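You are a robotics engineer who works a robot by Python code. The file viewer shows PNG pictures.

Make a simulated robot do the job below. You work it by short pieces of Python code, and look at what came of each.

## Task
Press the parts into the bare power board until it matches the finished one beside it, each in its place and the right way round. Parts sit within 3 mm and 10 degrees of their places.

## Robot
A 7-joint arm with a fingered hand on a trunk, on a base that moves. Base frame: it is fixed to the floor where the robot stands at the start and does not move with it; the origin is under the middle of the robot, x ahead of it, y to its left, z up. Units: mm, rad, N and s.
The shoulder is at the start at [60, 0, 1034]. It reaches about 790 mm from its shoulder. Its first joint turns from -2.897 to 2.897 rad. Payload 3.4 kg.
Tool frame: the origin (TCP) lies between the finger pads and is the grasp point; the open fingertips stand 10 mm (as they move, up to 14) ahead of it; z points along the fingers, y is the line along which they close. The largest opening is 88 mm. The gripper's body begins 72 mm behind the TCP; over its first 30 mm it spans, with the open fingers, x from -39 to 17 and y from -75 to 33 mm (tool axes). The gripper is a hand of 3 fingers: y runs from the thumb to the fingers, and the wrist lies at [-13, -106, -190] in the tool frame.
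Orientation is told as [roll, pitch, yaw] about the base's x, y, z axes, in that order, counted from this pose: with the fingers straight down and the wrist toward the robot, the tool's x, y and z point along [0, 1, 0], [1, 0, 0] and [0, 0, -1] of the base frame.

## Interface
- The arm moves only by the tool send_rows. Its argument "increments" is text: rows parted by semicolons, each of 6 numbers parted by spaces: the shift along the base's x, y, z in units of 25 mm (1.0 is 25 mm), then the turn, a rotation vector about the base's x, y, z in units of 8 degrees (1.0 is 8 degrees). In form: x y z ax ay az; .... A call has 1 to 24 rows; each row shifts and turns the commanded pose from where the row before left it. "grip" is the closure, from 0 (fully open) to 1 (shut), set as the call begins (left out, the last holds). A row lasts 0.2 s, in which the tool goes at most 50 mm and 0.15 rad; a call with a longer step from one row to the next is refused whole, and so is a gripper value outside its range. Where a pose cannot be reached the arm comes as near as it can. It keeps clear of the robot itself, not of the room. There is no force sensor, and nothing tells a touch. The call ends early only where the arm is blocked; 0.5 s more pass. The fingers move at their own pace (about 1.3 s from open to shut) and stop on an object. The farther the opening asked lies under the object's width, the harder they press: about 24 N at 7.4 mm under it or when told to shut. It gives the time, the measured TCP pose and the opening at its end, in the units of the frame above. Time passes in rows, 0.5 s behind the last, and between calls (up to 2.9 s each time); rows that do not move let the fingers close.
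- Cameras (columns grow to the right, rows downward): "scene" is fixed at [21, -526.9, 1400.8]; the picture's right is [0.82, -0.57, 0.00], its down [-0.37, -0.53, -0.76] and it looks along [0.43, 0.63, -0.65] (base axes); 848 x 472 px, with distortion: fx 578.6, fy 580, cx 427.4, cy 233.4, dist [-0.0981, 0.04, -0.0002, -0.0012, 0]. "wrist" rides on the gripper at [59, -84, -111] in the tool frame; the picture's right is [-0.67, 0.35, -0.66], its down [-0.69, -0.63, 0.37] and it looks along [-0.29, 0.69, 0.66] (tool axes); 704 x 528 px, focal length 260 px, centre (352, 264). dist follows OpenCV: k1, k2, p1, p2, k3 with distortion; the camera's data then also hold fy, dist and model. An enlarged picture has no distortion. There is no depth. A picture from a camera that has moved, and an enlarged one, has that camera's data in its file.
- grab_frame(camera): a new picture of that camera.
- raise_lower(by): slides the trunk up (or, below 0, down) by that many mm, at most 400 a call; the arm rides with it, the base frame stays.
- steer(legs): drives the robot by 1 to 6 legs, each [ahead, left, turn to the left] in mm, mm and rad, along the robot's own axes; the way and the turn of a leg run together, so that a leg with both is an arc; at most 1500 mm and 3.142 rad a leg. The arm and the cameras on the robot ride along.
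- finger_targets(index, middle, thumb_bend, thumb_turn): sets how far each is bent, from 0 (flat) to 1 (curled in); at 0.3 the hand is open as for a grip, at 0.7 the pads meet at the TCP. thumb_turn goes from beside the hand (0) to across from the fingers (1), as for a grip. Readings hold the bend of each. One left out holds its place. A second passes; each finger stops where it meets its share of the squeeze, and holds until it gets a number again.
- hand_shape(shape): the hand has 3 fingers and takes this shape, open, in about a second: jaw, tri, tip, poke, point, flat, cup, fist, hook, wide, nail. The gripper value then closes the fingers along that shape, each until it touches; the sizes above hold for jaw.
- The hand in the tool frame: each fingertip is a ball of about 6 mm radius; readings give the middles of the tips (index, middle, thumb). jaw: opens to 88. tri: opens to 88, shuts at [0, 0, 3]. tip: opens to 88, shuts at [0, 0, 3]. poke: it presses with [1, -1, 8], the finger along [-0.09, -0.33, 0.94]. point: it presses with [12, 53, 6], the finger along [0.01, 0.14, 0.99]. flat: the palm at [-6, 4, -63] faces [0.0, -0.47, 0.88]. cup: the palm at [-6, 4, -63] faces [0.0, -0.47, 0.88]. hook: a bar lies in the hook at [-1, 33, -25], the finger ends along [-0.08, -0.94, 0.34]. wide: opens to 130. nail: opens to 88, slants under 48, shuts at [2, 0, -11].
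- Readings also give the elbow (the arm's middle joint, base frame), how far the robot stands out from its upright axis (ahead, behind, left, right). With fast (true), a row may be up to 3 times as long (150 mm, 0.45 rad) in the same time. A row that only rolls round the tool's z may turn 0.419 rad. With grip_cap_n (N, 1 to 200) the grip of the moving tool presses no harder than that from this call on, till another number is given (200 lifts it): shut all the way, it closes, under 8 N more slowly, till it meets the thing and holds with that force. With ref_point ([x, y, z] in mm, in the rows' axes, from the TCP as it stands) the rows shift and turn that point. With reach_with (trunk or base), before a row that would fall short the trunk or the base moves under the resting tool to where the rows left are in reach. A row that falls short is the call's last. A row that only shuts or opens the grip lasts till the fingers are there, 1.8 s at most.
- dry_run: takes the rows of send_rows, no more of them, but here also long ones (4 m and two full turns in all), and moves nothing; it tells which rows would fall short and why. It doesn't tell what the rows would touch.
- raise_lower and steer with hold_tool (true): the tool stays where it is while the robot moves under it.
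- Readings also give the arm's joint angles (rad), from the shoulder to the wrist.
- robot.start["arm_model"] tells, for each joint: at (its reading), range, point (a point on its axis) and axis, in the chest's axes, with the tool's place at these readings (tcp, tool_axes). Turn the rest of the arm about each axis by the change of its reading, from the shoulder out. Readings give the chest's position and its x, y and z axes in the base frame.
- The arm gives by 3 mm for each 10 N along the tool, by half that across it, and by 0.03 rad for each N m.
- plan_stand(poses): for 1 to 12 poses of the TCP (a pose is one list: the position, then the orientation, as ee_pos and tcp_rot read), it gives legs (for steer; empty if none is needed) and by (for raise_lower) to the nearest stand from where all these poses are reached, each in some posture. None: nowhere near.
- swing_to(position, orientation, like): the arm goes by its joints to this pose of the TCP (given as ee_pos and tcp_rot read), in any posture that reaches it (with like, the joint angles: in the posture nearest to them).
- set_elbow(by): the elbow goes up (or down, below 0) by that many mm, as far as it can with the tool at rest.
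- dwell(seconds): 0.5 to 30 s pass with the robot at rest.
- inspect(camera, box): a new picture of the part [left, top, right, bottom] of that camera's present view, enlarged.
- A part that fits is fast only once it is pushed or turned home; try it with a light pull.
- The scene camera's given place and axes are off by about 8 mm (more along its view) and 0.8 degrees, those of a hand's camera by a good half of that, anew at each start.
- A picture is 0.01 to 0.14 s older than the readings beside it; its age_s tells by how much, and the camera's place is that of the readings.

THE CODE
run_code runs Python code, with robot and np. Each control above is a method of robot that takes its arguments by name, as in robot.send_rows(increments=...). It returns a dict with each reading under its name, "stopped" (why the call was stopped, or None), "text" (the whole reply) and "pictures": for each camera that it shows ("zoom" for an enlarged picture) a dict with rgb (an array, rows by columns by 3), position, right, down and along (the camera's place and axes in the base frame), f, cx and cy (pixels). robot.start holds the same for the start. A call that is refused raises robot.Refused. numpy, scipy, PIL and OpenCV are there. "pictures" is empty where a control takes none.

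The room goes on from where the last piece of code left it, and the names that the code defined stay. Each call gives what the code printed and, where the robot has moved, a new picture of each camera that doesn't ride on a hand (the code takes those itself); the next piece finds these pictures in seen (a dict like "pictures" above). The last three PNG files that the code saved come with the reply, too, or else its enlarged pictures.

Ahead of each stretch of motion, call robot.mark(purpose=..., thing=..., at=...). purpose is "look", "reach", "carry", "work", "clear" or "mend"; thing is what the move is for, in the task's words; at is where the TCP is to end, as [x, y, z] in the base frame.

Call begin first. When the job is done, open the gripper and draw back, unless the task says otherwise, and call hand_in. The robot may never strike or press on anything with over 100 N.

Request:
begin()

```text
The code runs in /workdir/runs/start0.
clock: 0.0
ee_pos: [307.8, -182.4, 1063.1]
tcp_rot: [0.0, -0.002, 0.001]
gripper_width: 87.6
shape: jaw
bend: [0.3, 0.3, 0.3, 0.97]
fingertips: [[4.9, 49.2, 2.0], [-8.7, 49.6, 3.1], [0.0, -50.3, 0.8]]
joint angles: [-0.08, -0.595, -0.74, 2.182, -0.003, 0.892, -0.674]
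elbow: [-65.4, -34.3, 1264.5]
trunk travel left (down, up): [-507.0, 83.0]
robot x, y, heading: [1.4, -0.3, -0.003]
stands out: [372.0, 245.0, 237.0, 249.0]
chest position: [-1.4, 0.0, 1033.0]
chest axes: [[1.0, 0.0, 0.0009], [0.0, 1.0, -0.0002], [-0.0009, 0.0002, 1.0]]
at 0 s; pictures: scene
```

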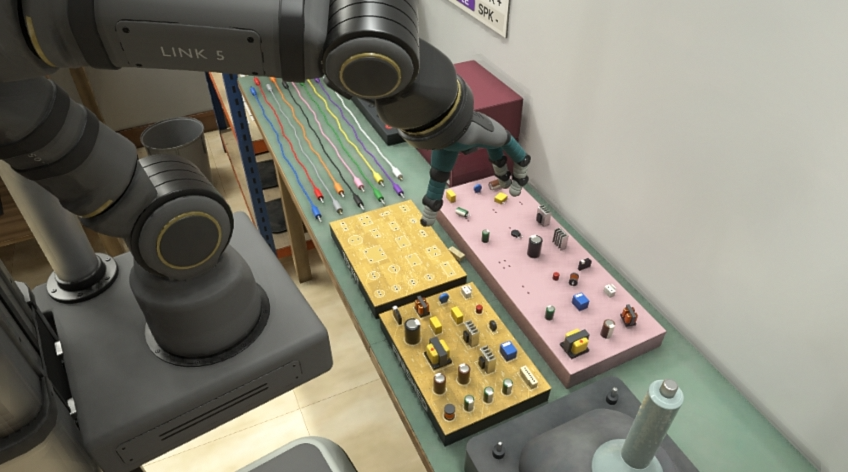

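```python
import numpy as np, cv2, json
from PIL import Image
print({k:(v if k not in('pictures',) else list(v)) for k,v in robot.start.items()})
p=robot.start['pictures']['scene']
print({k:v for k,v in p.items() if k!='rgb'})
r=robot.inspect(camera='scene',box=[370,270,570,450]); z1=r['pictures']['zoom']; print({k:(v if k!='rgb' else v.shape) for k,v in z1.items()})
r=robot.inspect(camera='scene',box=[320,180,490,320]); z2=r['pictures']['zoom']
r=robot.grab_frame(camera='wrist'); w=r['pictures']['wrist'];print({k:(v if k!='rgb' else v.shape) for k,v in w.items()})
Image.fromarray(z1['rgb']).save('a.png');Image.fromarray(z2['rgb']).save('b.png');Image.fromarray(w['rgb']).save('c.png')
```

```text
{'stopped': None, 'text': 'clock: 0.0\nee_pos: [307.8, -182.4, 1063.1]\ntcp_rot: [0.0, -0.002, 0.001]\ngripper_width: 87.6\nshape: jaw\nbend: [0.3, 0.3, 0.3, 0.97]\nfingertips: [[4.9, 49.2, 2.0], [-8.7, 49.6, 3.1], [0.0, -50.3, 0.8]]\njoint angles: [-0.08, -0.595, -0.74, 2.182, -0.003, 0.892, -0.674]\nelbow: [-65.4, -34.3, 1264.5]\ntrunk travel left (down, up): [-507.0, 83.0]\nrobot x, y, heading: [1.4, -0.3, -0.003]\nstands out: [372.0, 245.0, 237.0, 249.0]\nchest position: [-1.4, 0.0, 1033.0]\nchest axes: [[1.0, 0.0, 0.0009], [0.0, 1.0, -0.0002], [-0.0009, 0.0002, 1.0]]', 'clock': 0.0, 'ee_pos': [307.8, -182.4, 1063.1], 'tcp_rot': [0.0, -0.002, 0.001], 'gripper_width': 87.6, 'shape': 'jaw', 'bend': [0.3, 0.3, 0.3, 0.97], 'fingertips': [[4.9, 49.2, 2.0], [-8.7, 49.6, 3.1], [0.0, -50.3, 0.8]], 'joint angles': [-0.08, -0.595, -0.74, 2.182, -0.003, 0.892, -0.674], 'elbow': [-65.4, -34.3, 1264.5], 'trunk travel left (down, up)': [-507.0, 83.0], 'robot x, y, heading': [1.4, -0.3, -0.003], 'stands out': [372.0, 245.0, 237.0, 249.0], 'chest position': [-1.4, 0.0, 1033.0], 'chest axes':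 [[1.0, 0.0, 0.0009], [0.0, 1.0, -0.0002], [-0.0009, 0.0002, 1.0]], 'pictures': ['scene', 'wrist'], 'arm_model': {'at': [-0.08046, -0.59551, -0.73932, 2.18201, -0.00279, 0.89151, -0.67282], 'range': [[-2.86234, 2.86234], [-1.46608, 2.05949], [-2.56563, 2.56563], [0.03491, 2.56563], [-2.86234, 2.86234], [-2.00713, 2.00713], [-3.00197, 3.00197]], 'point': [[60.8, -0.2, -153.2], [60.9, -0.2, 0.3], [17.3, -3.8, 65.0], [-61.7, -33.4, 230.2], [21.6, -95.0, 247.9], [204.2, -197.1, 219.1], [246.3, -197.1, 163.2]], 'axis': [[-0.0009, 0.0002, -1.0], [-0.0803, 0.9968, 0.0003], [-0.5584, -0.0453, 0.8283], [0.497, 0.7813, 0.3777], [0.8644, -0.4838, -0.1366], [0.4972, 0.7824, 0.3752], [0.6012, 0.0011, -0.7991]], 'slides': [False, False, False, False, False, False, False], 'tcp': [310.0, -184.2, 29.2], 'tool_axes': [[-0.0011, 1.0, 0.0006], [1.0, 0.0011, -0.0008], [-0.0008, 0.0006, -1.0]]}}
{'position': array([  21. , -526.9, 1400.8]), 'right': array([ 0.8221, -0.5694,  0.    ]), 'down': array([-0.3683, -0.5318, -0.7626]), 'along': array([ 0.4342,  0.6269, -0.6469]), 'f': 578.6, 'cx': 427.4, 'cy': 233.4, 'fy': 580.0, 'dist': array([-0.0981,  0.04  , -0.0002, -0.0012,  0.    ]), 'model': 'radial', 'age_s': 0.086}
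{'position': array([  21. , -526.9, 1400.8]), 'right': array([ 0.8221, -0.5694,  0.    ]), 'down': array([-0.3683, -0.5318, -0.7626]), 'along': array([ 0.4342,  0.6269, -0.6469]), 'f': 1496.4, 'cx': 310.8, 'cy': -94.6, 'age_s': 0.086, 'rgb': (475, 848, 3)}
{'position': array([ 224.3, -125.8, 1174.6]), 'right': array([ 0.3487, -0.6683,  0.6571]), 'down': array([-0.6291, -0.6866, -0.3644]), 'along': array([ 0.6947, -0.2863, -0.6599]), 'f': 260.4, 'cx': 352.0, 'cy': 264.0, 'age_s': 0.104, 'rgb': (528, 704, 3)}
at 0 s; pictures: a.png, b.png, c.png
```

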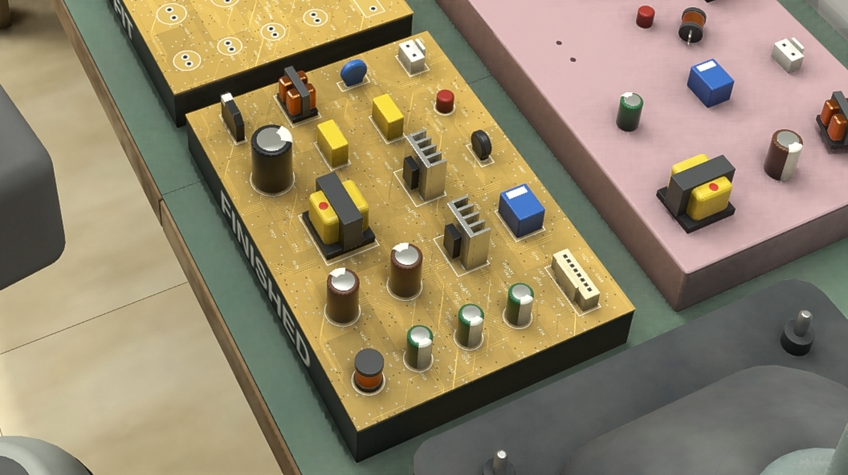

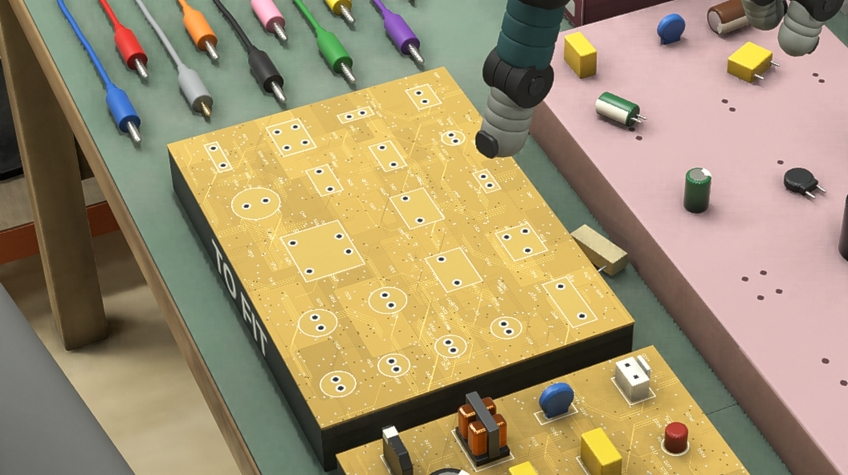

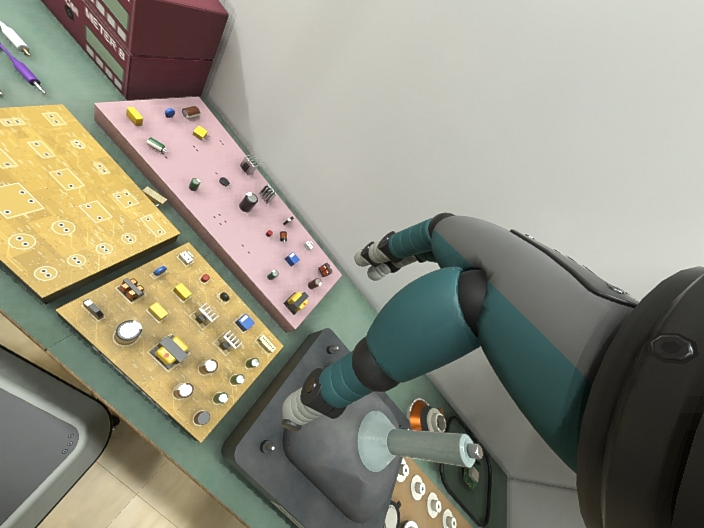

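```python
def zoom(cam,box,name=None):
    r=robot.inspect(camera=cam,box=[int(b) for b in box]); z=r['pictures']['zoom']
    if name: Image.fromarray(z['rgb']).save(name)
    return z
S={}
S['f1']=zoom('scene',[435,170,576,250],'a.png')
S['f2']=zoom('scene',[470,215,611,295],'b.png')
S['f3']=zoom('scene',[525,280,666,360],'c.png')
```

```text
at 0 s; pictures: a.png, b.png, c.png
```

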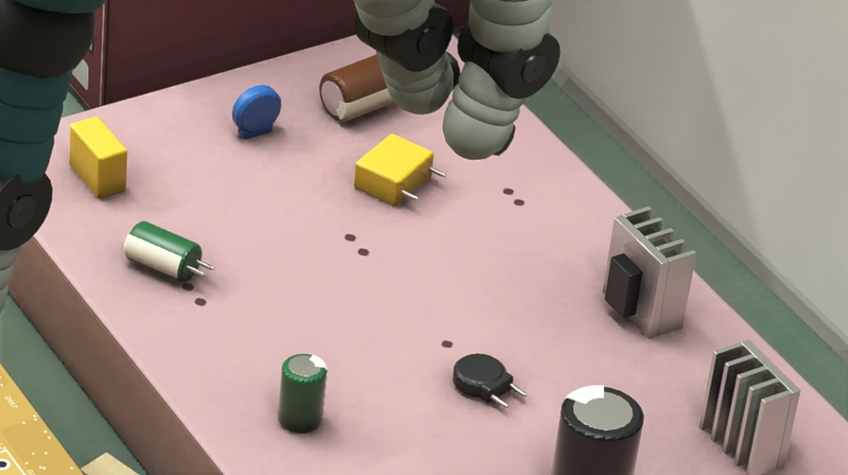

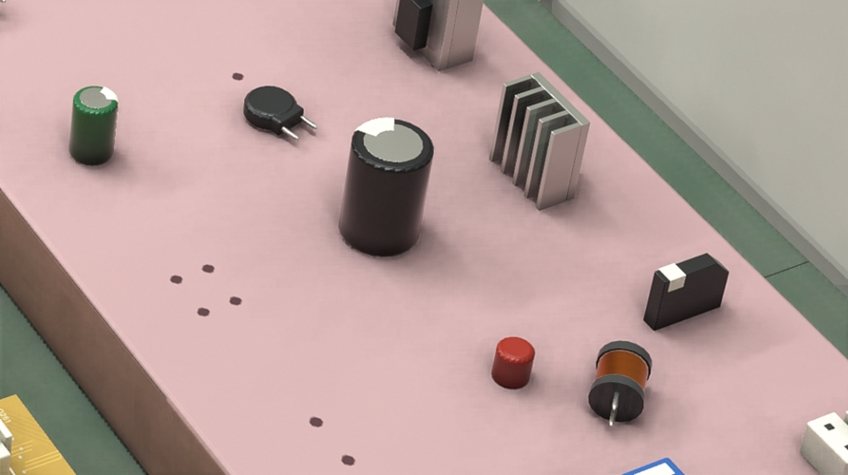

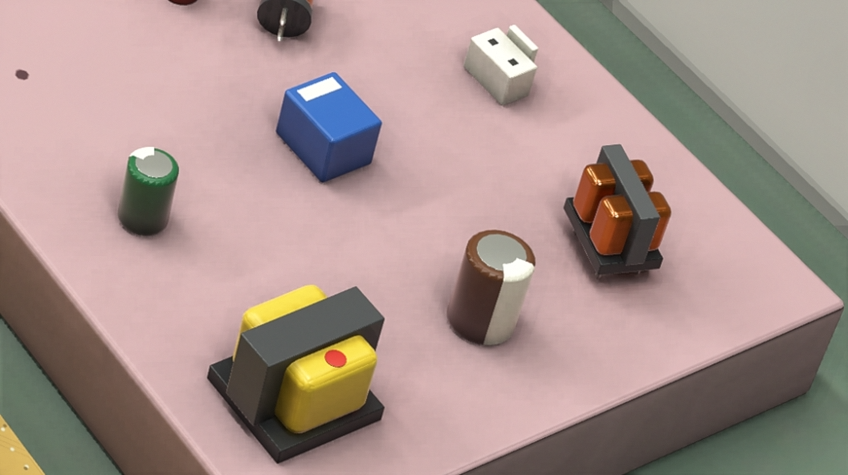

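```python
S['d1']=zoom('scene',[375,278,516,358],'a.png')
S['d2']=zoom('scene',[400,320,541,400],'b.png')
S['d3']=zoom('scene',[415,355,556,435],'c.png')
```

```text
at 0 s; pictures: a.png, b.png, c.png
```

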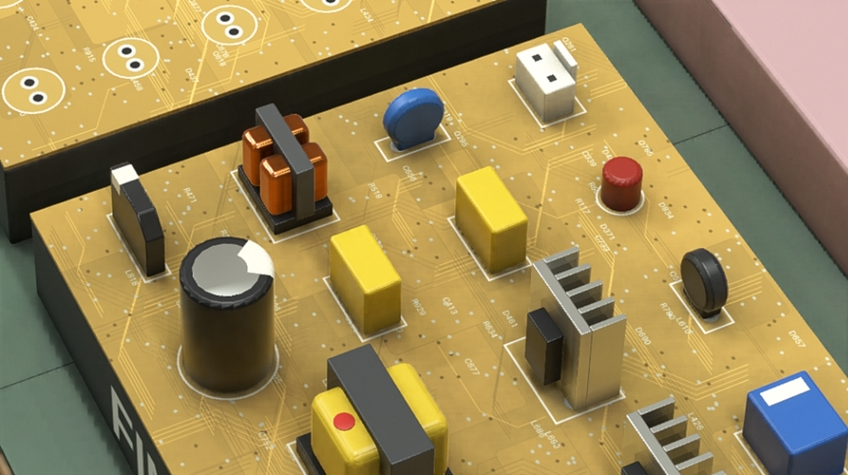

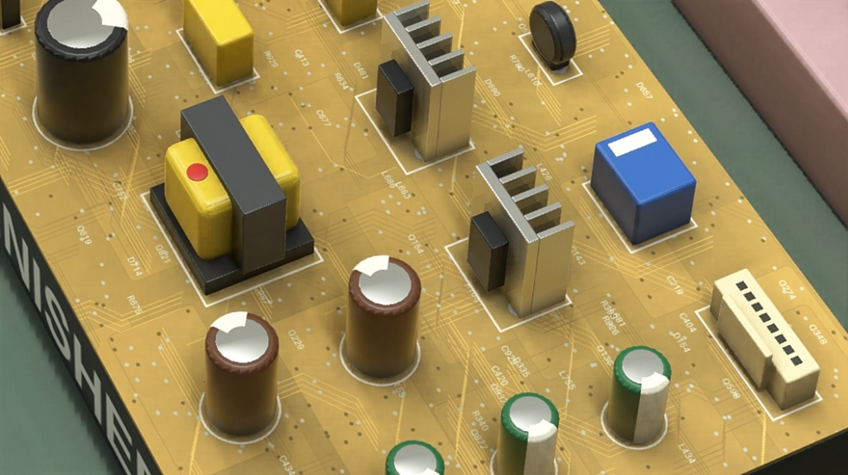

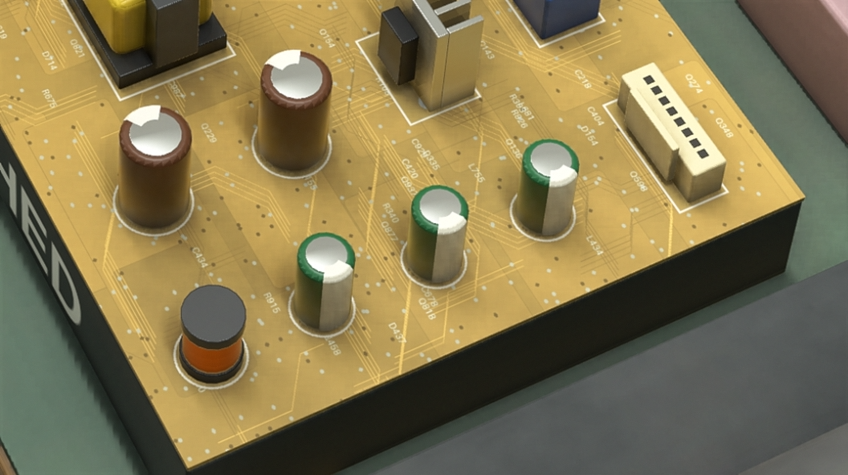

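```python
S['b1']=zoom('scene',[325,192,466,272],'a.png')
S['b2']=zoom('scene',[335,235,476,315],'b.png')
W0={}
W0['f']=zoom('wrist',[90,85,350,335],'c.png')
```

```text
at 0 s; pictures: a.png, b.png, c.png
```

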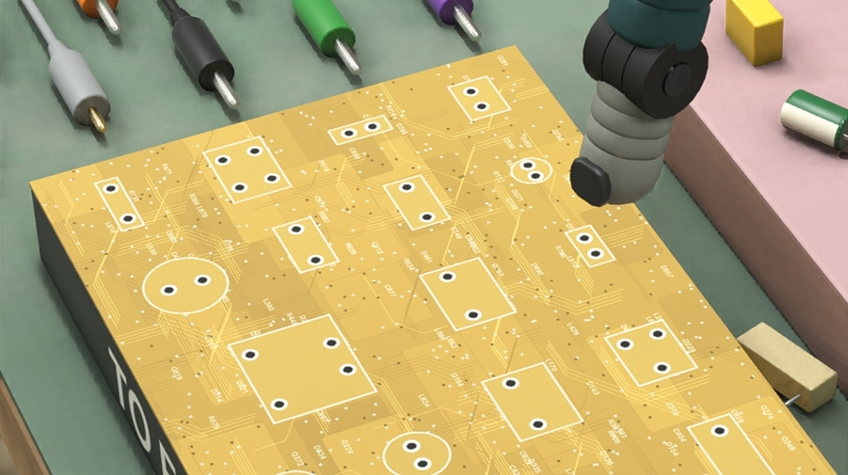

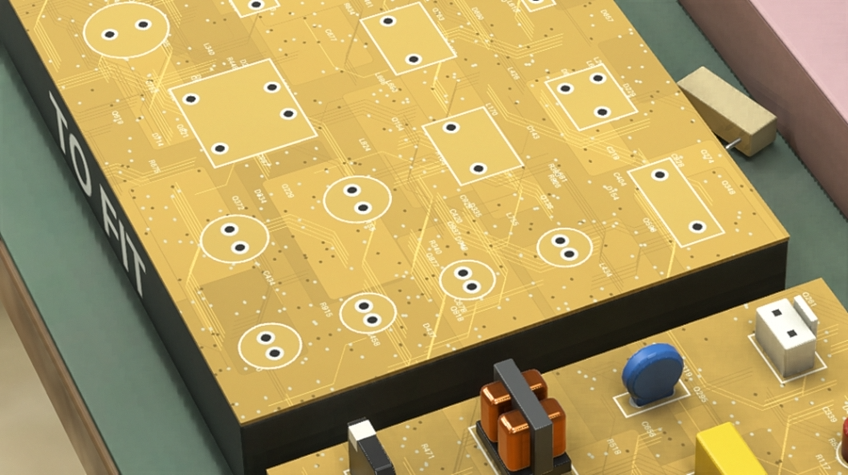

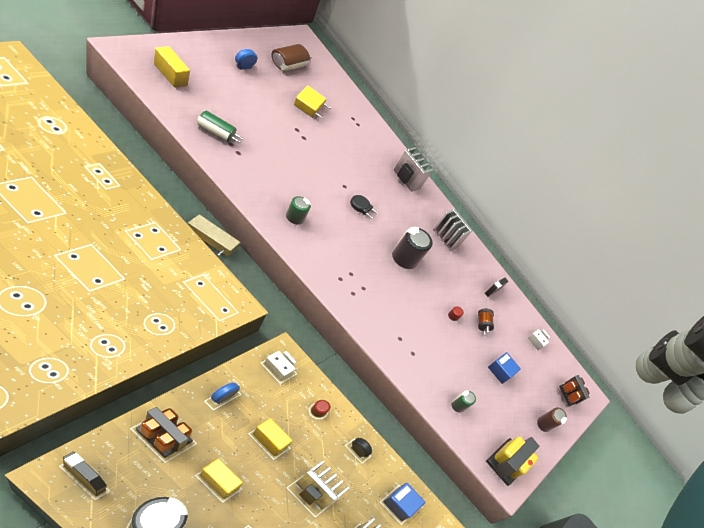

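```python
import time
def ray(p,u,v):
    d=p['along']+p['right']*(u-p['cx'])/p['f']+p['down']*(v-p['cy'])/p.get('fy',p['f'])
    return np.array(p['position'],float),d/np.linalg.norm(d)
def proj(p,X):
    X=np.atleast_2d(X)-p['position']
    z=X@p['along']
    return np.stack([p['cx']+p['f']*(X@p['right'])/z,p['cy']+p.get('fy',p['f'])*(X@p['down'])/z],-1)
def onz(p,u,v,z):
    o,d=ray(p,u,v); return o+d*(z-o[2])/d[2]
def tri(obs):
    A=np.zeros((3,3));b=np.zeros(3);R=[]
    for p,u,v in obs:
        o,d=ray(p,u,v);M=np.eye(3)-np.outer(d,d);A+=M;b+=M@o;R.append((M,o))
    X=np.linalg.solve(A,b)
    return X,[round(float(np.linalg.norm(M@(X-o))),1) for M,o in R]
np.set_printoptions(precision=2,suppress=True,linewidth=160)
wf=W0['f']
for n,o in dict(
 bare_NE=[(S['b1'],515,45),(wf,20,42)],
 bare_SE=[(S['b2'],788,240),(wf,267,314)],
 fin_NE=[(S['d1'],581,24),(wf,285,333)],
 fin_NW=[(S['d1'],31,213),(wf,6,476)],
 relayhole=[(S['b2'],602,112),(wf,163,249)],
 foam_SE=[(S['f3'],843,305),(wf,609,402)],
 foamhole1=[(S['f2'],316,422),(wf,400,339)],
 foamhole2=[(S['f1'],350,237),(wf,296,130)],
 bigtop=[(S['f2'],392,144),(wf,419,238)],
 ).items(): print(n,*tri(o))
W0['b']=zoom('wrist',[0,95,200,305],'a.png')
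W0['d']=zoom('wrist',[50,235,290,445],'b.png')
W0['c']=zoom('wrist',[120,165,190,225],'c.png')
```

```text
bare_NE [465.58 173.85 774.77] [4.0, 4.0]
bare_SE [431.86 -36.32 773.54] [2.6, 2.6]
fin_NE [429.36 -53.32 774.5 ] [2.8, 2.8]
fin_NW [276.16 -33.78 783.43] [2.6, 2.6]
relayhole [419.17  29.75 775.76] [2.7, 2.7]
foam_SE [ 595.09 -290.07  777.04] [0.5, 0.5]
foamhole1 [ 484.78 -107.31  778.24] [1.8, 1.8]
foamhole2 [573.85  69.19 770.18] [2.7, 2.7]
bigtop [550.84 -59.96 805.38] [1.6, 1.6]
at 0 s; pictures: a.png, b.png, c.png
```

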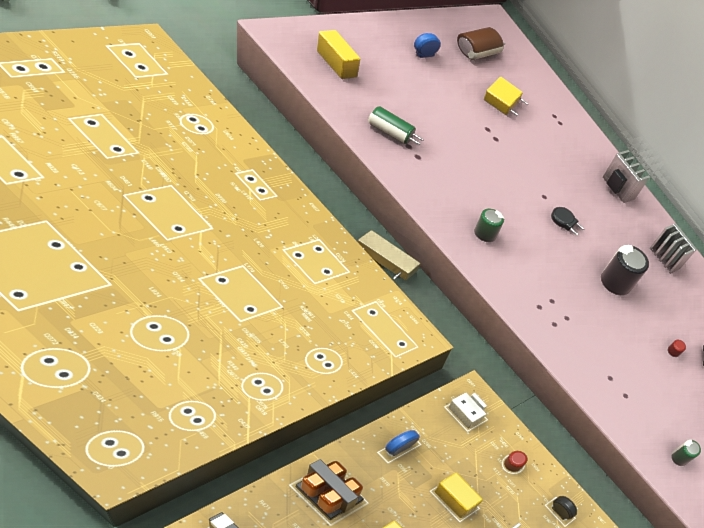

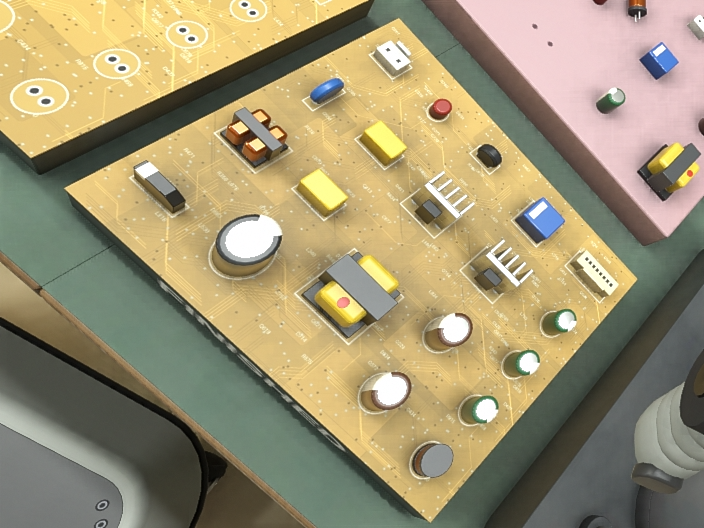

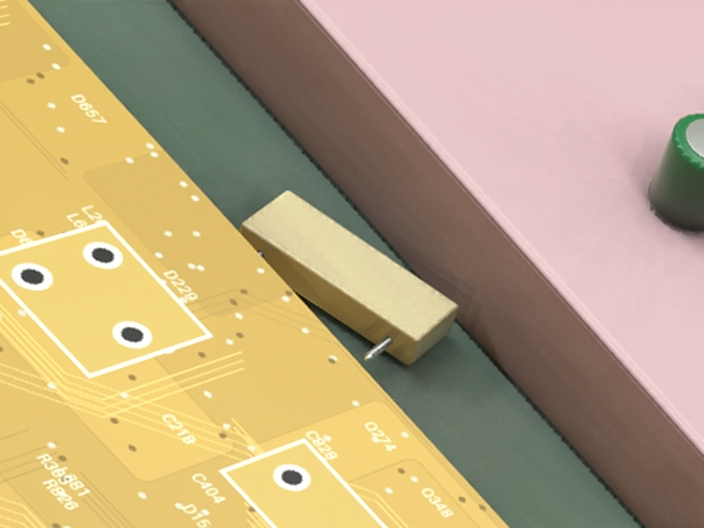

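```python
from scipy import ndimage as ndi
from scipy.optimize import least_squares
from scipy.spatial.transform import Rotation as Rot
def blobs(p,thr=95,amin=12,amax=3000,ring=True):
    g=p['rgb'].astype(float); m=g.max(2)
    lab,n=ndi.label(m<thr+25); out=[]
    for i,sl in enumerate(ndi.find_objects(lab)):
        a=(lab[sl]==i+1).sum()
        if a<amin or a>amax: continue
        y0,y1,x0,x1=sl[0].start-5,sl[0].stop+5,sl[1].start-5,sl[1].stop+5
        if y0<0 or x0<0 or y1>m.shape[0] or x1>m.shape[1]: continue
        mk=lab[y0:y1,x0:x1]==i+1
        d1=ndi.binary_dilation(mk,iterations=2); d2=ndi.binary_dilation(mk,iterations=3)&~ndi.binary_dilation(mk,iterations=1)
        sub=g[y0:y1,x0:x1]
        if ring and sub[d2][:,2].mean()<130: continue
        if sub.max(2)[mk].min()>thr: continue
        w=np.clip(190-sub.max(2),0,110)*d1
        yy,xx=np.mgrid[y0:y1,x0:x1]
        out.append(((xx*w).sum()/w.sum(),(yy*w).sum()/w.sum(),a))
    return np.array(out)
pts=[]
for k in('b1','b2'):
    B=blobs(S[k]); print(k,len(B))
    for u,v,a in B: pts.append((k,u,v,a,onz(S[k],u,v,776)))
for q in pts: print(q[0],round(q[1],1),round(q[2],1),q[3],q[4])
S['hand']=zoom('scene',[400,130,560,235],'a.png')
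W0['hand']=zoom('wrist',[260,200,480,440],'b.png')
```

```text
b1 35
b2 30
b1 470.5 91.1 29.0 [445.76 161.19 776.  ]
b1 481.2 106.0 30.0 [444.47 153.37 776.  ]
b1 371.9 126.1 29.0 [412.94 163.59 776.  ]
b1 348.5 132.8 28.0 [405.64 164.78 776.  ]
b1 254.2 150.6 30.0 [378.8  173.24 776.  ]
b1 222.3 159.7 32.0 [369.1  174.87 776.  ]
b1 527.4 164.8 29.0 [440.39 122.64 776.  ]
b1 535.1 175.5 28.0 [439.52 117.28 776.  ]
b1 271.4 177.9 33.0 [376.56 159.55 776.  ]
b1 239.2 187.1 32.0 [366.85 161.2  776.  ]
b1 406.3 186.8 33.0 [406.32 134.05 776.  ]
b1 110.4 188.1 32.0 [336.26 181.82 776.  ]
b1 426.5 216.7 33.0 [403.92 119.43 776.  ]
b1 127.6 218.2 33.0 [333.85 167.13 776.  ]
b1 295.8 228.8 33.0 [370.69 135.95 776.  ]
b1 584.0 237.7 32.0 [435.43  86.36 776.  ]
b1 595.1 253.2 32.0 [434.19  79.02 776.  ]
b1 315.1 259.7 34.0 [368.27 121.29 776.  ]
b1 447.1 276.2 37.0 [394.78  94.31 776.  ]
b1 202.0 279.7 35.0 [338.05 131.82 776.  ]
b1 168.4 289.7 35.0 [328.31 133.42 776.  ]
b1 472.7 314.5 39.0 [391.9   76.74 776.  ]
b1 657.3 333.5 39.0 [429.02  41.54 776.  ]
b1 331.1 342.5 39.0 [353.99  89.02 776.  ]
b1 624.6 343.8 37.0 [419.31  43.15 776.  ]
b1 249.8 354.4 41.0 [333.4   97.43 776.  ]
b1 661.7 367.4 39.0 [422.07  29.64 776.  ]
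b1 347.5 369.2 38.0 [352.05  77.29 776.  ]
b1 510.3 382.8 40.0 [385.13  47.76 776.  ]
b1 139.1 420.8 231.0 [296.09  91.34 776.  ]
b1 278.8 404.0 39.0 [329.85  75.93 776.  ]
b1 537.6 424.0 39.0 [382.22  30.2  776.  ]
b1 719.2 430.3 42.0 [420.29   0.86 776.  ]
b1 411.1 445.6 43.0 [350.27  42.24 776.  ]
b1 422.1 463.4 44.0 [349.06  34.9  776.  ]
b2 387.6 20.6 37.0 [394.79  94.31 776.  ]
b2 142.7 24.1 35.0 [338.03 131.81 776.  ]
b2 109.2 34.0 37.0 [328.31 133.42 776.  ]
b2 413.1 58.8 35.0 [391.9   76.77 776.  ]
b2 597.5 77.7 36.0 [429.03  41.55 776.  ]
b2 271.6 86.8 37.0 [353.96  89.03 776.  ]
b2 564.9 88.1 37.0 [419.31  43.15 776.  ]
b2 190.4 98.6 40.0 [333.39  97.47 776.  ]
b2 601.9 111.6 42.0 [422.07  29.66 776.  ]
b2 288.0 113.4 41.0 [352.04  77.31 776.  ]
b2 450.6 127.0 37.0 [385.14  47.8  776.  ]
b2 79.9 164.9 234.0 [296.1   91.39 776.  ]
b2 219.5 148.1 38.0 [329.87  75.98 776.  ]
b2 478.1 168.1 42.0 [382.26  30.21 776.  ]
b2 659.4 174.4 42.0 [420.34   0.9  776.  ]
b2 351.6 189.6 41.0 [350.3   42.31 776.  ]
b2 362.6 207.4 42.0 [349.1   34.97 776.  ]
b2 696.9 226.3 45.0 [416.8  -20.55 776.  ]
b2 229.1 228.9 43.0 [316.27  47.92 776.  ]
b2 559.8 240.2 44.0 [384.53  -4.47 776.  ]
b2 239.5 247.1 44.0 [315.06  40.57 776.  ]
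b2 568.8 253.6 44.0 [383.65  -9.84 776.  ]
b2 462.6 272.6 46.0 [357.33   0.03 776.  ]
b2 471.4 286.2 44.0 [356.45  -5.34 776.  ]
b2 363.4 305.5 47.0 [330.12   4.53 776.  ]
b2 776.5 312.3 34.0 [414.84 -57.04 776.  ]
b2 371.8 319.5 47.0 [329.24  -0.84 776.  ]
b2 791.6 333.0 35.0 [413.52 -64.98 776.  ]
b2 265.4 337.4 51.0 [303.91   9.1  776.  ]
b2 274.2 352.8 51.0 [302.96   3.26 776.  ]
at 0 s; pictures: a.png, b.png
```

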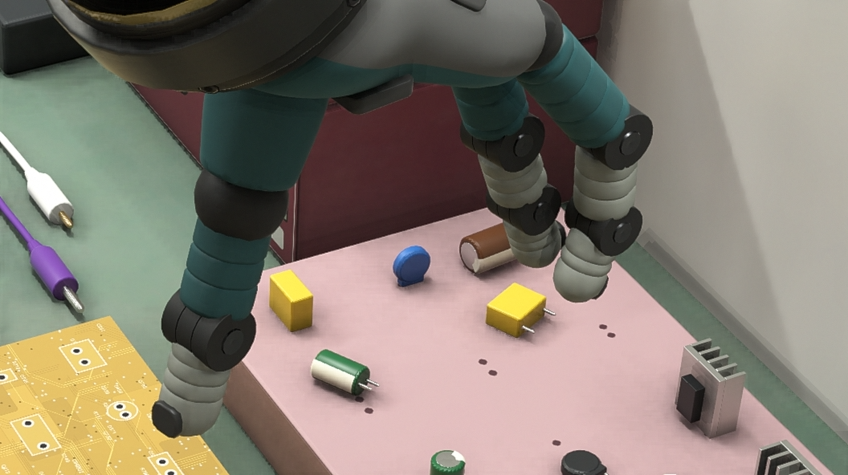

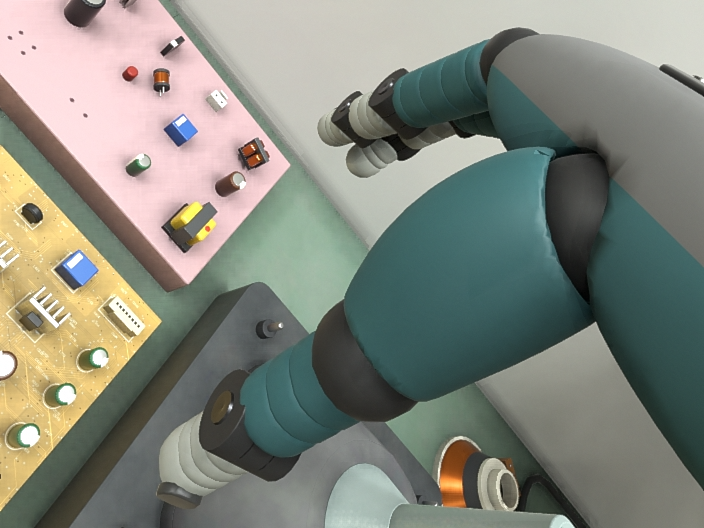

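```python
R0=np.array([[0,1,0],[1,0,0],[0,0,-1]],float).T  # columns: tool x,y,z in base
def Rtool(rpy): return Rot.from_euler('xyz',rpy).as_matrix()@R0
def rpy_of(R): return Rot.from_matrix(R@R0.T).as_euler('xyz')
st=robot.start
def tipsW(r): return np.array(r['ee_pos'])+np.array(r['fingertips'])@Rtool(r['tcp_rot']).T
T0=tipsW(st);print(T0)
def draw(p,pts,rad=None,col=(255,0,0),img=None):
    im=np.ascontiguousarray(p['rgb'].copy()) if img is None else img
    pts=np.atleast_2d(pts)
    for X,(u,v) in zip(pts,proj(p,pts)):
        if not(-2000<u<3000 and -2000<v<3000): continue
        if rad: cv2.circle(im,(int(u*16),int(v*16)),int(16*rad*p['f']/((X-p['position'])@p['along'])),col,1,cv2.LINE_AA,4)
        cv2.circle(im,(int(u*16),int(v*16)),24,col,-1,cv2.LINE_AA,4)
    return im
def save(im,n): Image.fromarray(im).save(n)
S['t1']=zoom('scene',[405,160,546,239])
save(draw(S['t1'],T0,6),'a.png')
W0['t1']=zoom('wrist',[335,225,425,293]);save(draw(W0['t1'],T0,6),'b.png')
W0['t2']=zoom('wrist',[260,360,380,450]);save(draw(W0['t2'],T0,6),'c.png')
print(proj(S['t1'],T0),proj(W0['t1'],T0),proj(W0['t2'],T0))
Rt=Rtool(st['tcp_rot']);w=st['pictures']['wrist']
print(Rt.T@(w['position']-st['ee_pos']),[np.round(Rt.T@w[k],4).tolist() for k in('right','down','along')])
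```

```text
[[ 357.   -177.45 1061.2 ]
 [ 357.41 -191.05 1060.1 ]
 [ 257.5  -182.45 1062.2 ]]
[[591.35 141.62]
 [645.88 185.13]
 [123.25 363.46]] [[ 204.37  228.36]
 [ 294.7   332.93]
 [-300.59 1353.6 ]] [[ 592.42 -619.44]
 [ 660.67 -540.44]
 [ 210.89  230.75]]
[  56.68  -83.22 -111.67] [[-0.6686, 0.3493, -0.6564], [-0.686, -0.6305, 0.3631], [-0.287, 0.6931, 0.6613]]
at 0 s; pictures: a.png, b.png, c.png
```

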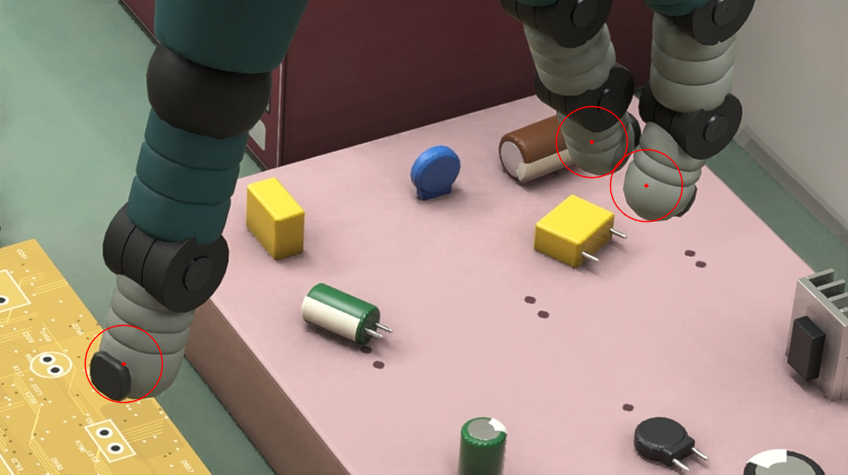

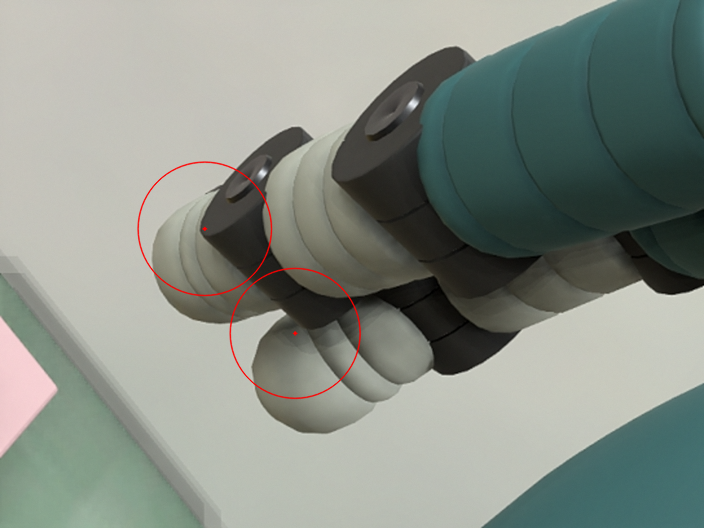

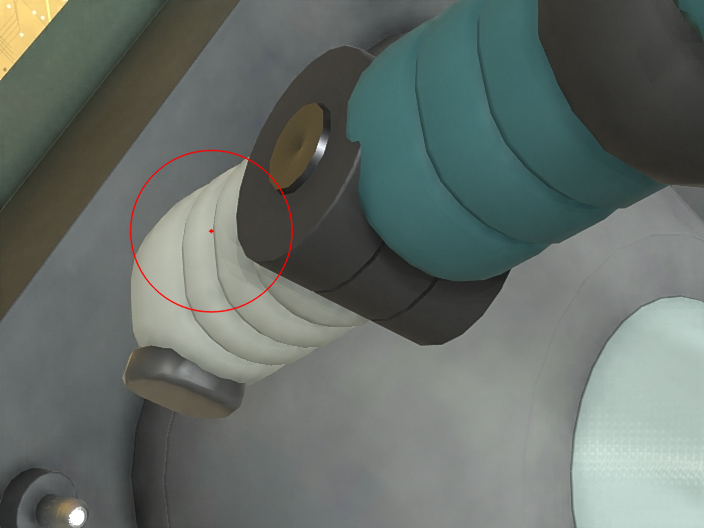

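```python
# named holes, from the scene view (nominal, z=776)
Hn=dict(wcon=[(445.76,161.19),(444.47,153.37)],bdisc=[(412.94,163.59),(405.64,164.78)],
 choke=[(378.8,173.24),(369.1,174.87),(376.56,159.55),(366.85,161.2)],fuse=[(440.39,122.64),(439.52,117.28)],
 y2=[(406.32,134.05),(403.92,119.43)],rect=[(336.26,181.82),(333.85,167.13)],y1=[(370.69,135.95),(368.27,121.29)],
 ntc=[(435.43,86.36),(434.19,79.02)],hs1=[(394.78,94.31),(391.9,76.74)],big=[(338.05,131.82),(328.31,133.42)],
 relay=[(429.02,41.54),(419.31,43.15),(422.07,29.64)],trafo=[(353.99,89.02),(333.4,97.43),(352.05,77.29),(329.85,75.93)],
 hs2=[(385.13,47.76),(382.22,30.2)],bcon=[(420.29,.86),(416.8,-20.55)],br2=[(350.27,42.24),(349.06,34.9)],br1=[(316.27,47.92),(315.06,40.57)],
 g3=[(384.53,-4.47),(383.65,-9.84)],g2=[(357.33,.03),(356.45,-5.34)],g1=[(330.12,4.53),(329.24,-.84)],ind=[(303.91,9.1),(302.96,3.26)])
HID=[(k,i) for k in Hn for i in range(len(Hn[k]))]
HX=np.array([[*Hn[k][i],776] for k,i in HID])
def camR(p): 
    M=np.stack([p['right'],p['down'],p['along']],1); U,_,Vt=np.linalg.svd(M); return U@Vt
def corr(p,d):
    R=camR(p); R2=R@Rot.from_rotvec(d[3:]).as_matrix()
    q=dict(p); q['position']=p['position']+R@d[:3]; q['right'],q['down'],q['along']=R2.T
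    return q
def slim(p): return {k:v for k,v in p.items() if k!='rgb'}
OBS_S=[]
for k in('b1','b2'):
    for u,v,a in blobs(S[k]):
        X=onz(S[k],u,v,776); d=np.linalg.norm(HX-X,axis=1)
        if d.min()<1: OBS_S.append((slim(S[k]),int(d.argmin()),u,v))
print(len(OBS_S),len(HID))
# wrist: first guess from a few points
wb=W0['b']
man=[(('wcon',0),128,52),(('y2',0),92,122),(('trafo',3),19,294),(('ind',0),108,444),(('bcon',1),401,341),(('relay',0),319,248),(('g3',1),329,365)]
def f(d): 
    q=corr(wb,d); return np.concatenate([(proj(q,HX[HID.index(k)])[0]-[u,v]) for k,u,v in man]+[d[:3]*.01])
d0=least_squares(f,np.zeros(6)).x; print(d0,np.abs(f(d0)).max())
OBS_W=[]
for bx in([0,95,117,183],[50,130,167,218],[0,170,117,258],[70,180,187,268],[0,215,117,303]):
    z=zoom('wrist',bx); P=proj(corr(z,d0),HX)
    for u,v,a in blobs(z,thr=110):
        d=np.linalg.norm(P-[u,v],axis=1)
        if d.min()<6: OBS_W.append((slim(z),0,int(d.argmin()),u,v))
print(len(OBS_W),len(set(o[2] for o in OBS_W)))
```

```text
61 45
[ 8.19 -7.13 13.21 -0.02 -0.02  0.01] 1.662261893257437
59 35
at 0 s; pictures: 024_zoom.png, 025_zoom.png, 026_zoom.png
```

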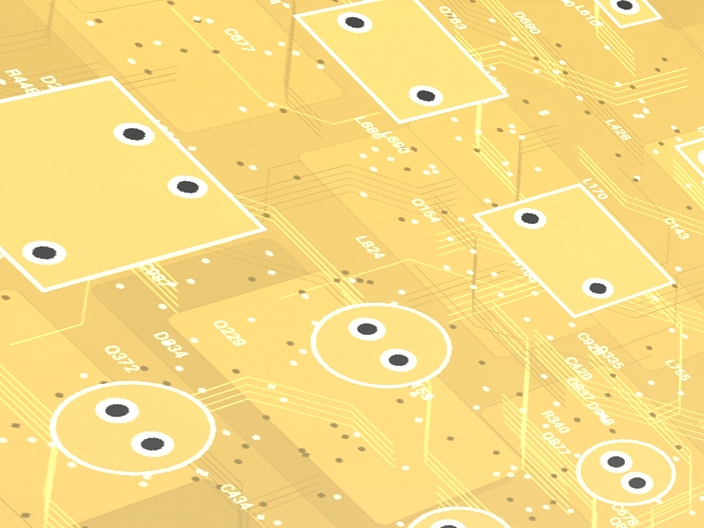

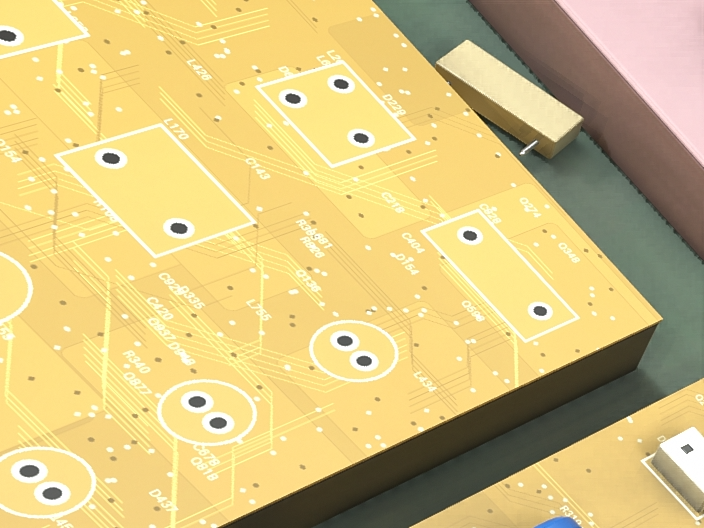

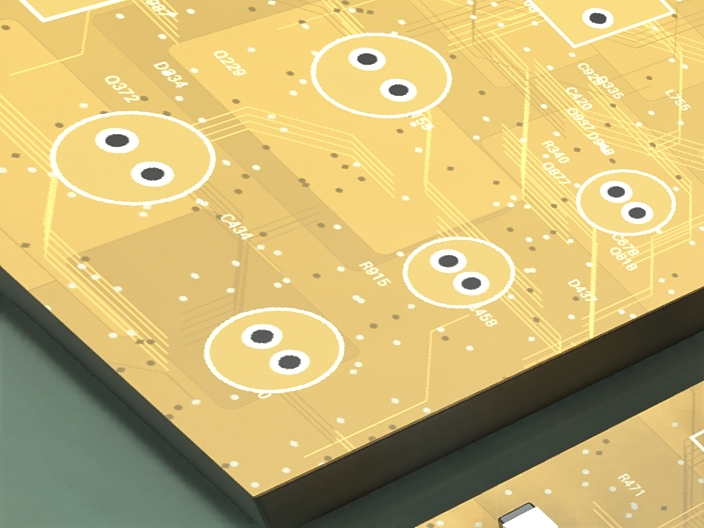

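```python
TIP_S=[(slim(S['t1']),T0[0],595,141),(slim(S['t1']),T0[1],659,186),(slim(S['t1']),T0[2],137,362)]
TIP_W=[(slim(W0['t1']),T0[0],217,260),(slim(W0['t1']),T0[1],317,368),(slim(W0['t2']),T0[2],212,300)]
# foam holes in both views
FO=[]
zf=[zoom('wrist',[170,95,287,183]),zoom('wrist',[190,190,307,278])]
def fblobs(p):
    g=p['rgb'].astype(float)[...,0]; bg=ndi.median_filter(g,size=31)
    lab,n=ndi.label(g<bg*.72); out=[]
    for i,sl in enumerate(ndi.find_objects(lab)):
        mk=lab==i+1;a=mk.sum()
        if 20<a<160 and max(sl[0].stop-sl[0].start,sl[1].stop-sl[1].start)<20:
            w=np.clip(bg-g-8,0,None)*ndi.binary_dilation(mk,iterations=2); out.append(ndi.center_of_mass(w)[::-1])
    return out
for k in('f1','f2'):
    for u,v in fblobs(S[k]): print(k,round(u,1),round(v,1),onz(S[k],u,v,776))
for i,z in enumerate(zf):
    for u,v in fblobs(z): print(i,round(u,1),round(v,1),onz(corr(z,d0),u,v,776))
```

```text
f1 466.3 31.9 [671.47 126.46 776.  ]
f1 522.4 71.5 [671.48  99.75 776.  ]
f1 13.6 70.3 [539.87 191.75 776.  ]
f1 465.8 91.7 [649.57 101.64 776.  ]
f1 347.1 96.8 [617.28 120.71 776.  ]
f1 122.3 157.4 [540.49 135.33 776.  ]
f1 507.9 191.1 [625.96  55.44 776.  ]
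f1 22.3 196.2 [504.05 136.82 776.  ]
f1 518.6 202.0 [624.97  49.54 776.  ]
f1 349.8 237.2 [572.25  65.15 776.  ]
f1 657.9 242.2 [645.73  11.38 776.  ]
f1 362.9 251.7 [571.    57.61 776.  ]
f1 670.6 252.8 [645.27   5.52 776.  ]
f1 605.6 295.5 [615.72   1.6  776.  ]
f1 200.1 301.6 [517.12  66.46 776.  ]
f1 615.2 318.8 [610.64  -7.88 776.  ]
f1 446.7 343.7 [563.32  11.24 776.  ]
f1 767.7 374.7 [628.9  -50.81 776.  ]
f1 844.0 415.7 [633.68 -75.65 776.  ]
f1 596.2 429.7 [572.85 -40.71 776.  ]
f1 717.3 438.8 [597.75 -62.63 776.  ]
f1 729.2 451.2 [596.79 -68.24 776.  ]
f1 79.3 463.5 [446.69  29.55 776.  ]
f1 2.5 463.9 [429.26  41.42 776.  ]
f1 218.8 471.2 [476.18   5.3  776.  ]
f2 396.0 28.5 [615.57   1.32 776.  ]
f2 405.8 51.3 [610.69  -8.03 776.  ]
f2 429.9 61.6 [613.17 -15.46 776.  ]
f2 237.3 76.2 [563.26  11.16 776.  ]
f2 557.1 107.0 [628.77 -50.86 776.  ]
f2 533.2 134.5 [614.68 -55.63 776.  ]
f2 387.2 161.9 [572.95 -40.93 776.  ]
f2 507.4 171.0 [597.72 -62.76 776.  ]
f2 519.2 183.3 [596.79 -68.32 776.  ]
f2 2.8 194.4 [476.69   9.25 776.  ]
f2 207.8 268.3 [503.61 -45.63 776.  ]
f2 175.9 279.1 [493.83 -44.01 776.  ]
f2 235.1 300.5 [501.35 -59.35 776.  ]
f2 202.9 311.6 [491.56 -57.74 776.  ]
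f2 844.1 353.8 [ 618.84 -165.27  776.  ]
f2 637.6 387.0 [ 565.54 -143.22  776.  ]
f2 315.7 421.6 [ 488.75 -105.2   776.  ]
f2 845.7 420.3 [ 600.49 -182.05  776.  ]
f2 829.0 426.4 [ 595.33 -181.11  776.  ]
f2 6.8 442.9 [419.17 -66.2  776.  ]
f2 347.7 459.9 [ 486.32 -119.93  776.  ]
0 178.8 106.0 [634.45 108.9  776.  ]
0 11.7 133.1 [581.23 116.   776.  ]
0 218.7 247.4 [604.46  68.25 776.  ]
0 192.8 272.3 [590.38  64.82 776.  ]
0 303.8 277.3 [620.04  51.03 776.  ]
0 317.3 293.8 [619.04  45.19 776.  ]
0 144.5 308.9 [568.07  61.08 776.  ]
0 163.8 331.8 [566.8   53.58 776.  ]
0 470.6 371.3 [642.2    4.56 776.  ]
0 495.2 404.7 [639.34  -7.76 776.  ]
0 445.6 410.0 [622.04  -1.49 776.  ]
0 508.4 417.1 [639.55 -13.02 776.  ]
0 423.4 423.3 [611.27  -1.48 776.  ]
0 431.0 436.6 [609.49  -5.89 776.  ]
0 437.1 457.9 [604.84 -11.99 776.  ]
0 279.6 469.7 [559.02   7.56 776.  ]
0 463.5 473.8 [607.8 -19.9 776. ]
0 489.8 475.7 [615.07 -24.58 776.  ]
0 357.3 524.8 [563.81 -15.78 776.  ]
0 180.0 524.3 [521.91   8.18 776.  ]
1 493.7 4.8 [622.15 -70.38 776.  ]
1 2.6 130.6 [470.09 -20.83 776.  ]
1 177.9 148.5 [500.54 -48.67 776.  ]
1 147.7 162.7 [490.98 -47.05 776.  ]
1 604.7 187.7 [ 598.23 -135.65  776.  ]
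1 213.2 189.2 [498.26 -62.28 776.  ]
1 183.8 204.0 [488.7  -60.68 776.  ]
1 2.3 223.8 [450.38 -38.67 776.  ]
1 9.7 231.3 [450.12 -41.07 776.  ]
1 700.1 241.1 [ 610.96 -170.28  776.  ]
1 46.2 271.6 [448.08 -53.56 776.  ]
1 54.1 280.2 [447.67 -56.25 776.  ]
1 60.8 287.8 [447.25 -58.6  776.  ]
1 67.2 294.7 [446.92 -60.79 776.  ]
1 74.6 303.1 [446.44 -63.41 776.  ]
1 561.9 309.3 [ 549.28 -151.82  776.  ]
1 317.0 332.6 [ 485.74 -107.72  776.  ]
1 353.4 374.5 [ 483.3  -122.31  776.  ]
1 138.6 374.6 [442.6  -85.99 776.  ]
1 147.1 383.7 [442.19 -88.96 776.  ]
1 156.5 394.0 [441.66 -92.29 776.  ]
1 7.6 399.3 [416.34 -71.12 776.  ]
1 170.1 409.1 [440.82 -97.16 776.  ]
1 182.8 423.2 [ 440.07 -101.72  776.  ]
1 628.6 442.6 [ 528.86 -193.67  776.  ]
1 493.6 497.3 [ 483.01 -173.11  776.  ]
1 466.0 516.1 [ 472.64 -170.65  776.  ]
1 115.9 518.4 [ 410.   -107.61  776.  ]
1 351.0 525.0 [ 448.17 -149.27  776.  ]
at 0 s; pictures: 027_zoom.png, 028_zoom.png
```

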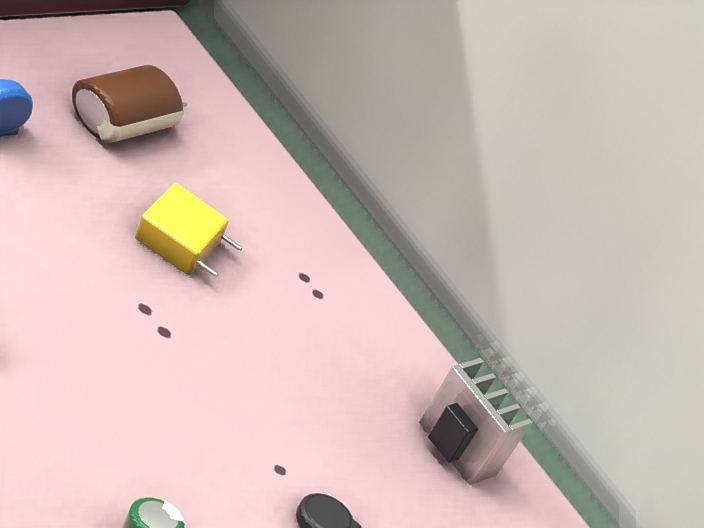

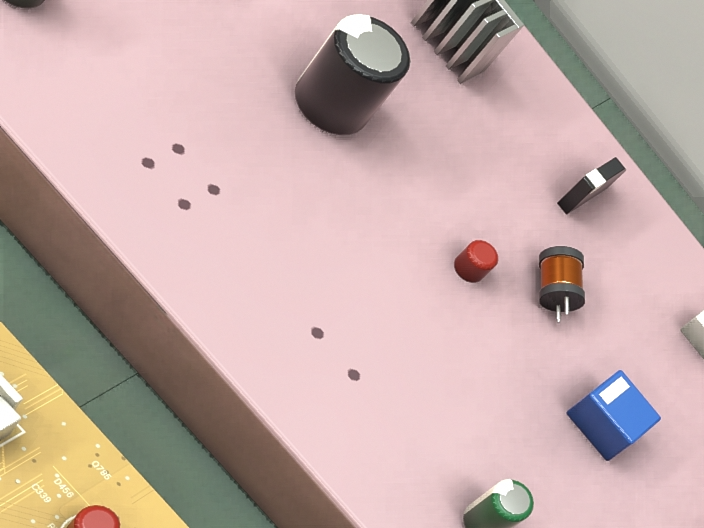

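```python
FS=[(S['f1'],507.9,191.1),(S['f1'],518.6,202.0),(S['f1'],349.8,237.2),(S['f1'],362.9,251.7),(S['f1'],446.7,343.7),
(S['f2'],207.8,268.3),(S['f2'],175.9,279.1),(S['f2'],235.1,300.5),(S['f2'],202.9,311.6),(S['f2'],315.7,421.6),(S['f2'],347.7,459.9)]
FW=[(zf[0],303.8,277.3),(zf[0],317.3,293.8),(zf[0],144.5,308.9),(zf[0],163.8,331.8),(zf[0],279.6,469.7),
(zf[1],177.9,148.5),(zf[1],147.7,162.7),(zf[1],213.2,189.2),(zf[1],183.8,204.0),(zf[1],317.0,332.6),(zf[1],353.4,374.5)]
FX=np.array([onz(p,u,v,776) for p,u,v in FS])
NH=len(HID);NF=len(FX)
PTS0=np.vstack([HX,FX])
OS=[(p,i,u,v) for p,i,u,v in OBS_S]+[(slim(p),NH+i,u,v) for i,(p,u,v) in enumerate(FS)]
OW=list(OBS_W)+[(slim(p),0,NH+i,u,v) for i,(p,u,v) in enumerate(FW)]
def pack(obs):
    P=np.array([o[0]['position'] for o in obs]);R=np.array([camR(o[0]) for o in obs]);K=np.array([[o[0]['f'],o[0]['cx'],o[0]['cy']] for o in obs]);uv=np.array([o[-2:] for o in obs],float)
    return P,R,K,uv
def res(pk,X,d):
    P,R,K,uv=pk; d=np.broadcast_to(d,(len(P),6))
    Xc=np.einsum('nji,nj->ni',R,X-P)-d[:,:3]
    Xc=Rot.from_rotvec(np.array(d[:,3:])).inv().apply(Xc)
    return K[:,1:]+K[:,:1]*Xc[:,:2]/Xc[:,2:]-uv
pitch=dict(wcon=8,bdisc=7.5,fuse=5.5,y2=15,rect=15,y1=15,ntc=7.5,hs1=18,big=10,hs2=18,bcon=22,br2=7.5,br1=7.5,g1=5.5,g2=5.5,g3=5.5,ind=6)
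def BA(usepitch=True,x0=None):
    ps,pw=pack(OS),pack(OW); si=np.array([o[1] for o in OS]); wi=np.array([o[2] for o in OW]); wv=np.array([o[1] for o in OW]); nv=wv.max()+1
    pts_,ptw=pack(TIP_S),pack(TIP_W); Xs=np.array([o[1] for o in TIP_S]);Xw=np.array([o[1] for o in TIP_W])
    def un(x):
        P=np.c_[x[14:14+2*(NH+NF)].reshape(-1,2),[x[12]]*NH+[x[13]]*NF]
        return x[:6],x[6:12],P,x[14+2*(NH+NF):].reshape(-1,6)
    def F(x):
        ds,dw,P,dv=un(x)
        r=[res(ps,P[si],ds).ravel()/.3,res(pw,P[wi],dw+dv[wv]).ravel()/.4,res(pts_,Xs,ds).ravel()/5,res(ptw,Xw,dw).ravel()/8,
           ds[:3]/[6,6,9],ds[3:]/.01,dw[:3]/4,dw[3:]/.006,(dv/[.5,.5,.5,.002,.002,.002]).ravel()]
        if usepitch: r.append(np.array([np.linalg.norm(P[HID.index((k,0))]-P[HID.index((k,1))])-v for k,v in pitch.items()])/.06)
        return np.concatenate(r)
    x=np.r_[np.zeros(12),776,776,PTS0[:,:2].ravel(),np.zeros(6*nv)]
    s=least_squares(F,x,x_scale='jac',loss='soft_l1',f_scale=2)
    C=np.linalg.inv(s.jac.T@s.jac); sd=np.sqrt(np.diag(C))
    ds,dw,P,dv=un(s.x)
    print('ds',ds[:3],ds[3:]*1e3,'dw',dw[:3],dw[3:]*1e3,'z',s.x[12:14],'sd',sd[:3],sd[6:9],sd[12:16])
    print('rms',res(ps,P[si],ds).std(),res(pw,P[wi],dw+dv[wv]).std(),'tips',res(pts_,Xs,ds).ravel(),res(ptw,Xw,dw).ravel())
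    return ds,dw,P,dv
ds,dw,PT,dv=BA(False)
print([round(np.linalg.norm(PT[HID.index((k,0))]-PT[HID.index((k,1))])/v,3) for k,v in pitch.items()])
ds,dw,PT,dv=BA(True)
```

```text
ds [ 0.25 -0.41 -3.03] [-1.94 -3.41 -8.6 ] dw [-1.11 -3.28  3.69] [-1.64  0.34  1.48] z [772.82 777.69] sd [2.03 0.82 3.89] [0.55 0.67 0.96] [2.47 2.45 2.   2.94]
rms 0.0340187580941268 0.021738716479798217 tips [ 7.16  1.61 -2.97  0.43 -2.81 -2.27] [ 0.76  0.59 -7.33 -1.83  4.38  0.35]
[np.float64(0.993), np.float64(0.992), np.float64(0.988), np.float64(0.991), np.float64(0.993), np.float64(0.992), np.float64(0.994), np.float64(0.991), np.float64(0.993), np.float64(0.992), np.float64(0.991), np.float64(0.994), np.float64(0.994), np.float64(0.994), np.float64(0.994), np.float64(0.993), np.float64(0.99)]
ds [ 0.18  0.03 -6.71] [-1.67 -3.6  -8.49] dw [-1.07 -3.48  3.09] [-1.69  0.05  1.7 ] z [770.52 775.41] sd [2.05 0.71 1.47] [0.56 0.65 0.76] [1.04 1.01 1.65 1.13]
rms 0.03597127209927424 0.026122168221066448 tips [ 5.35  1.74 -5.15  0.27 -1.64 -3.62] [ 0.62  2.87 -7.72  0.02  6.24 -1.66]
at 0 s; pictures: none, as the robot has not moved
```

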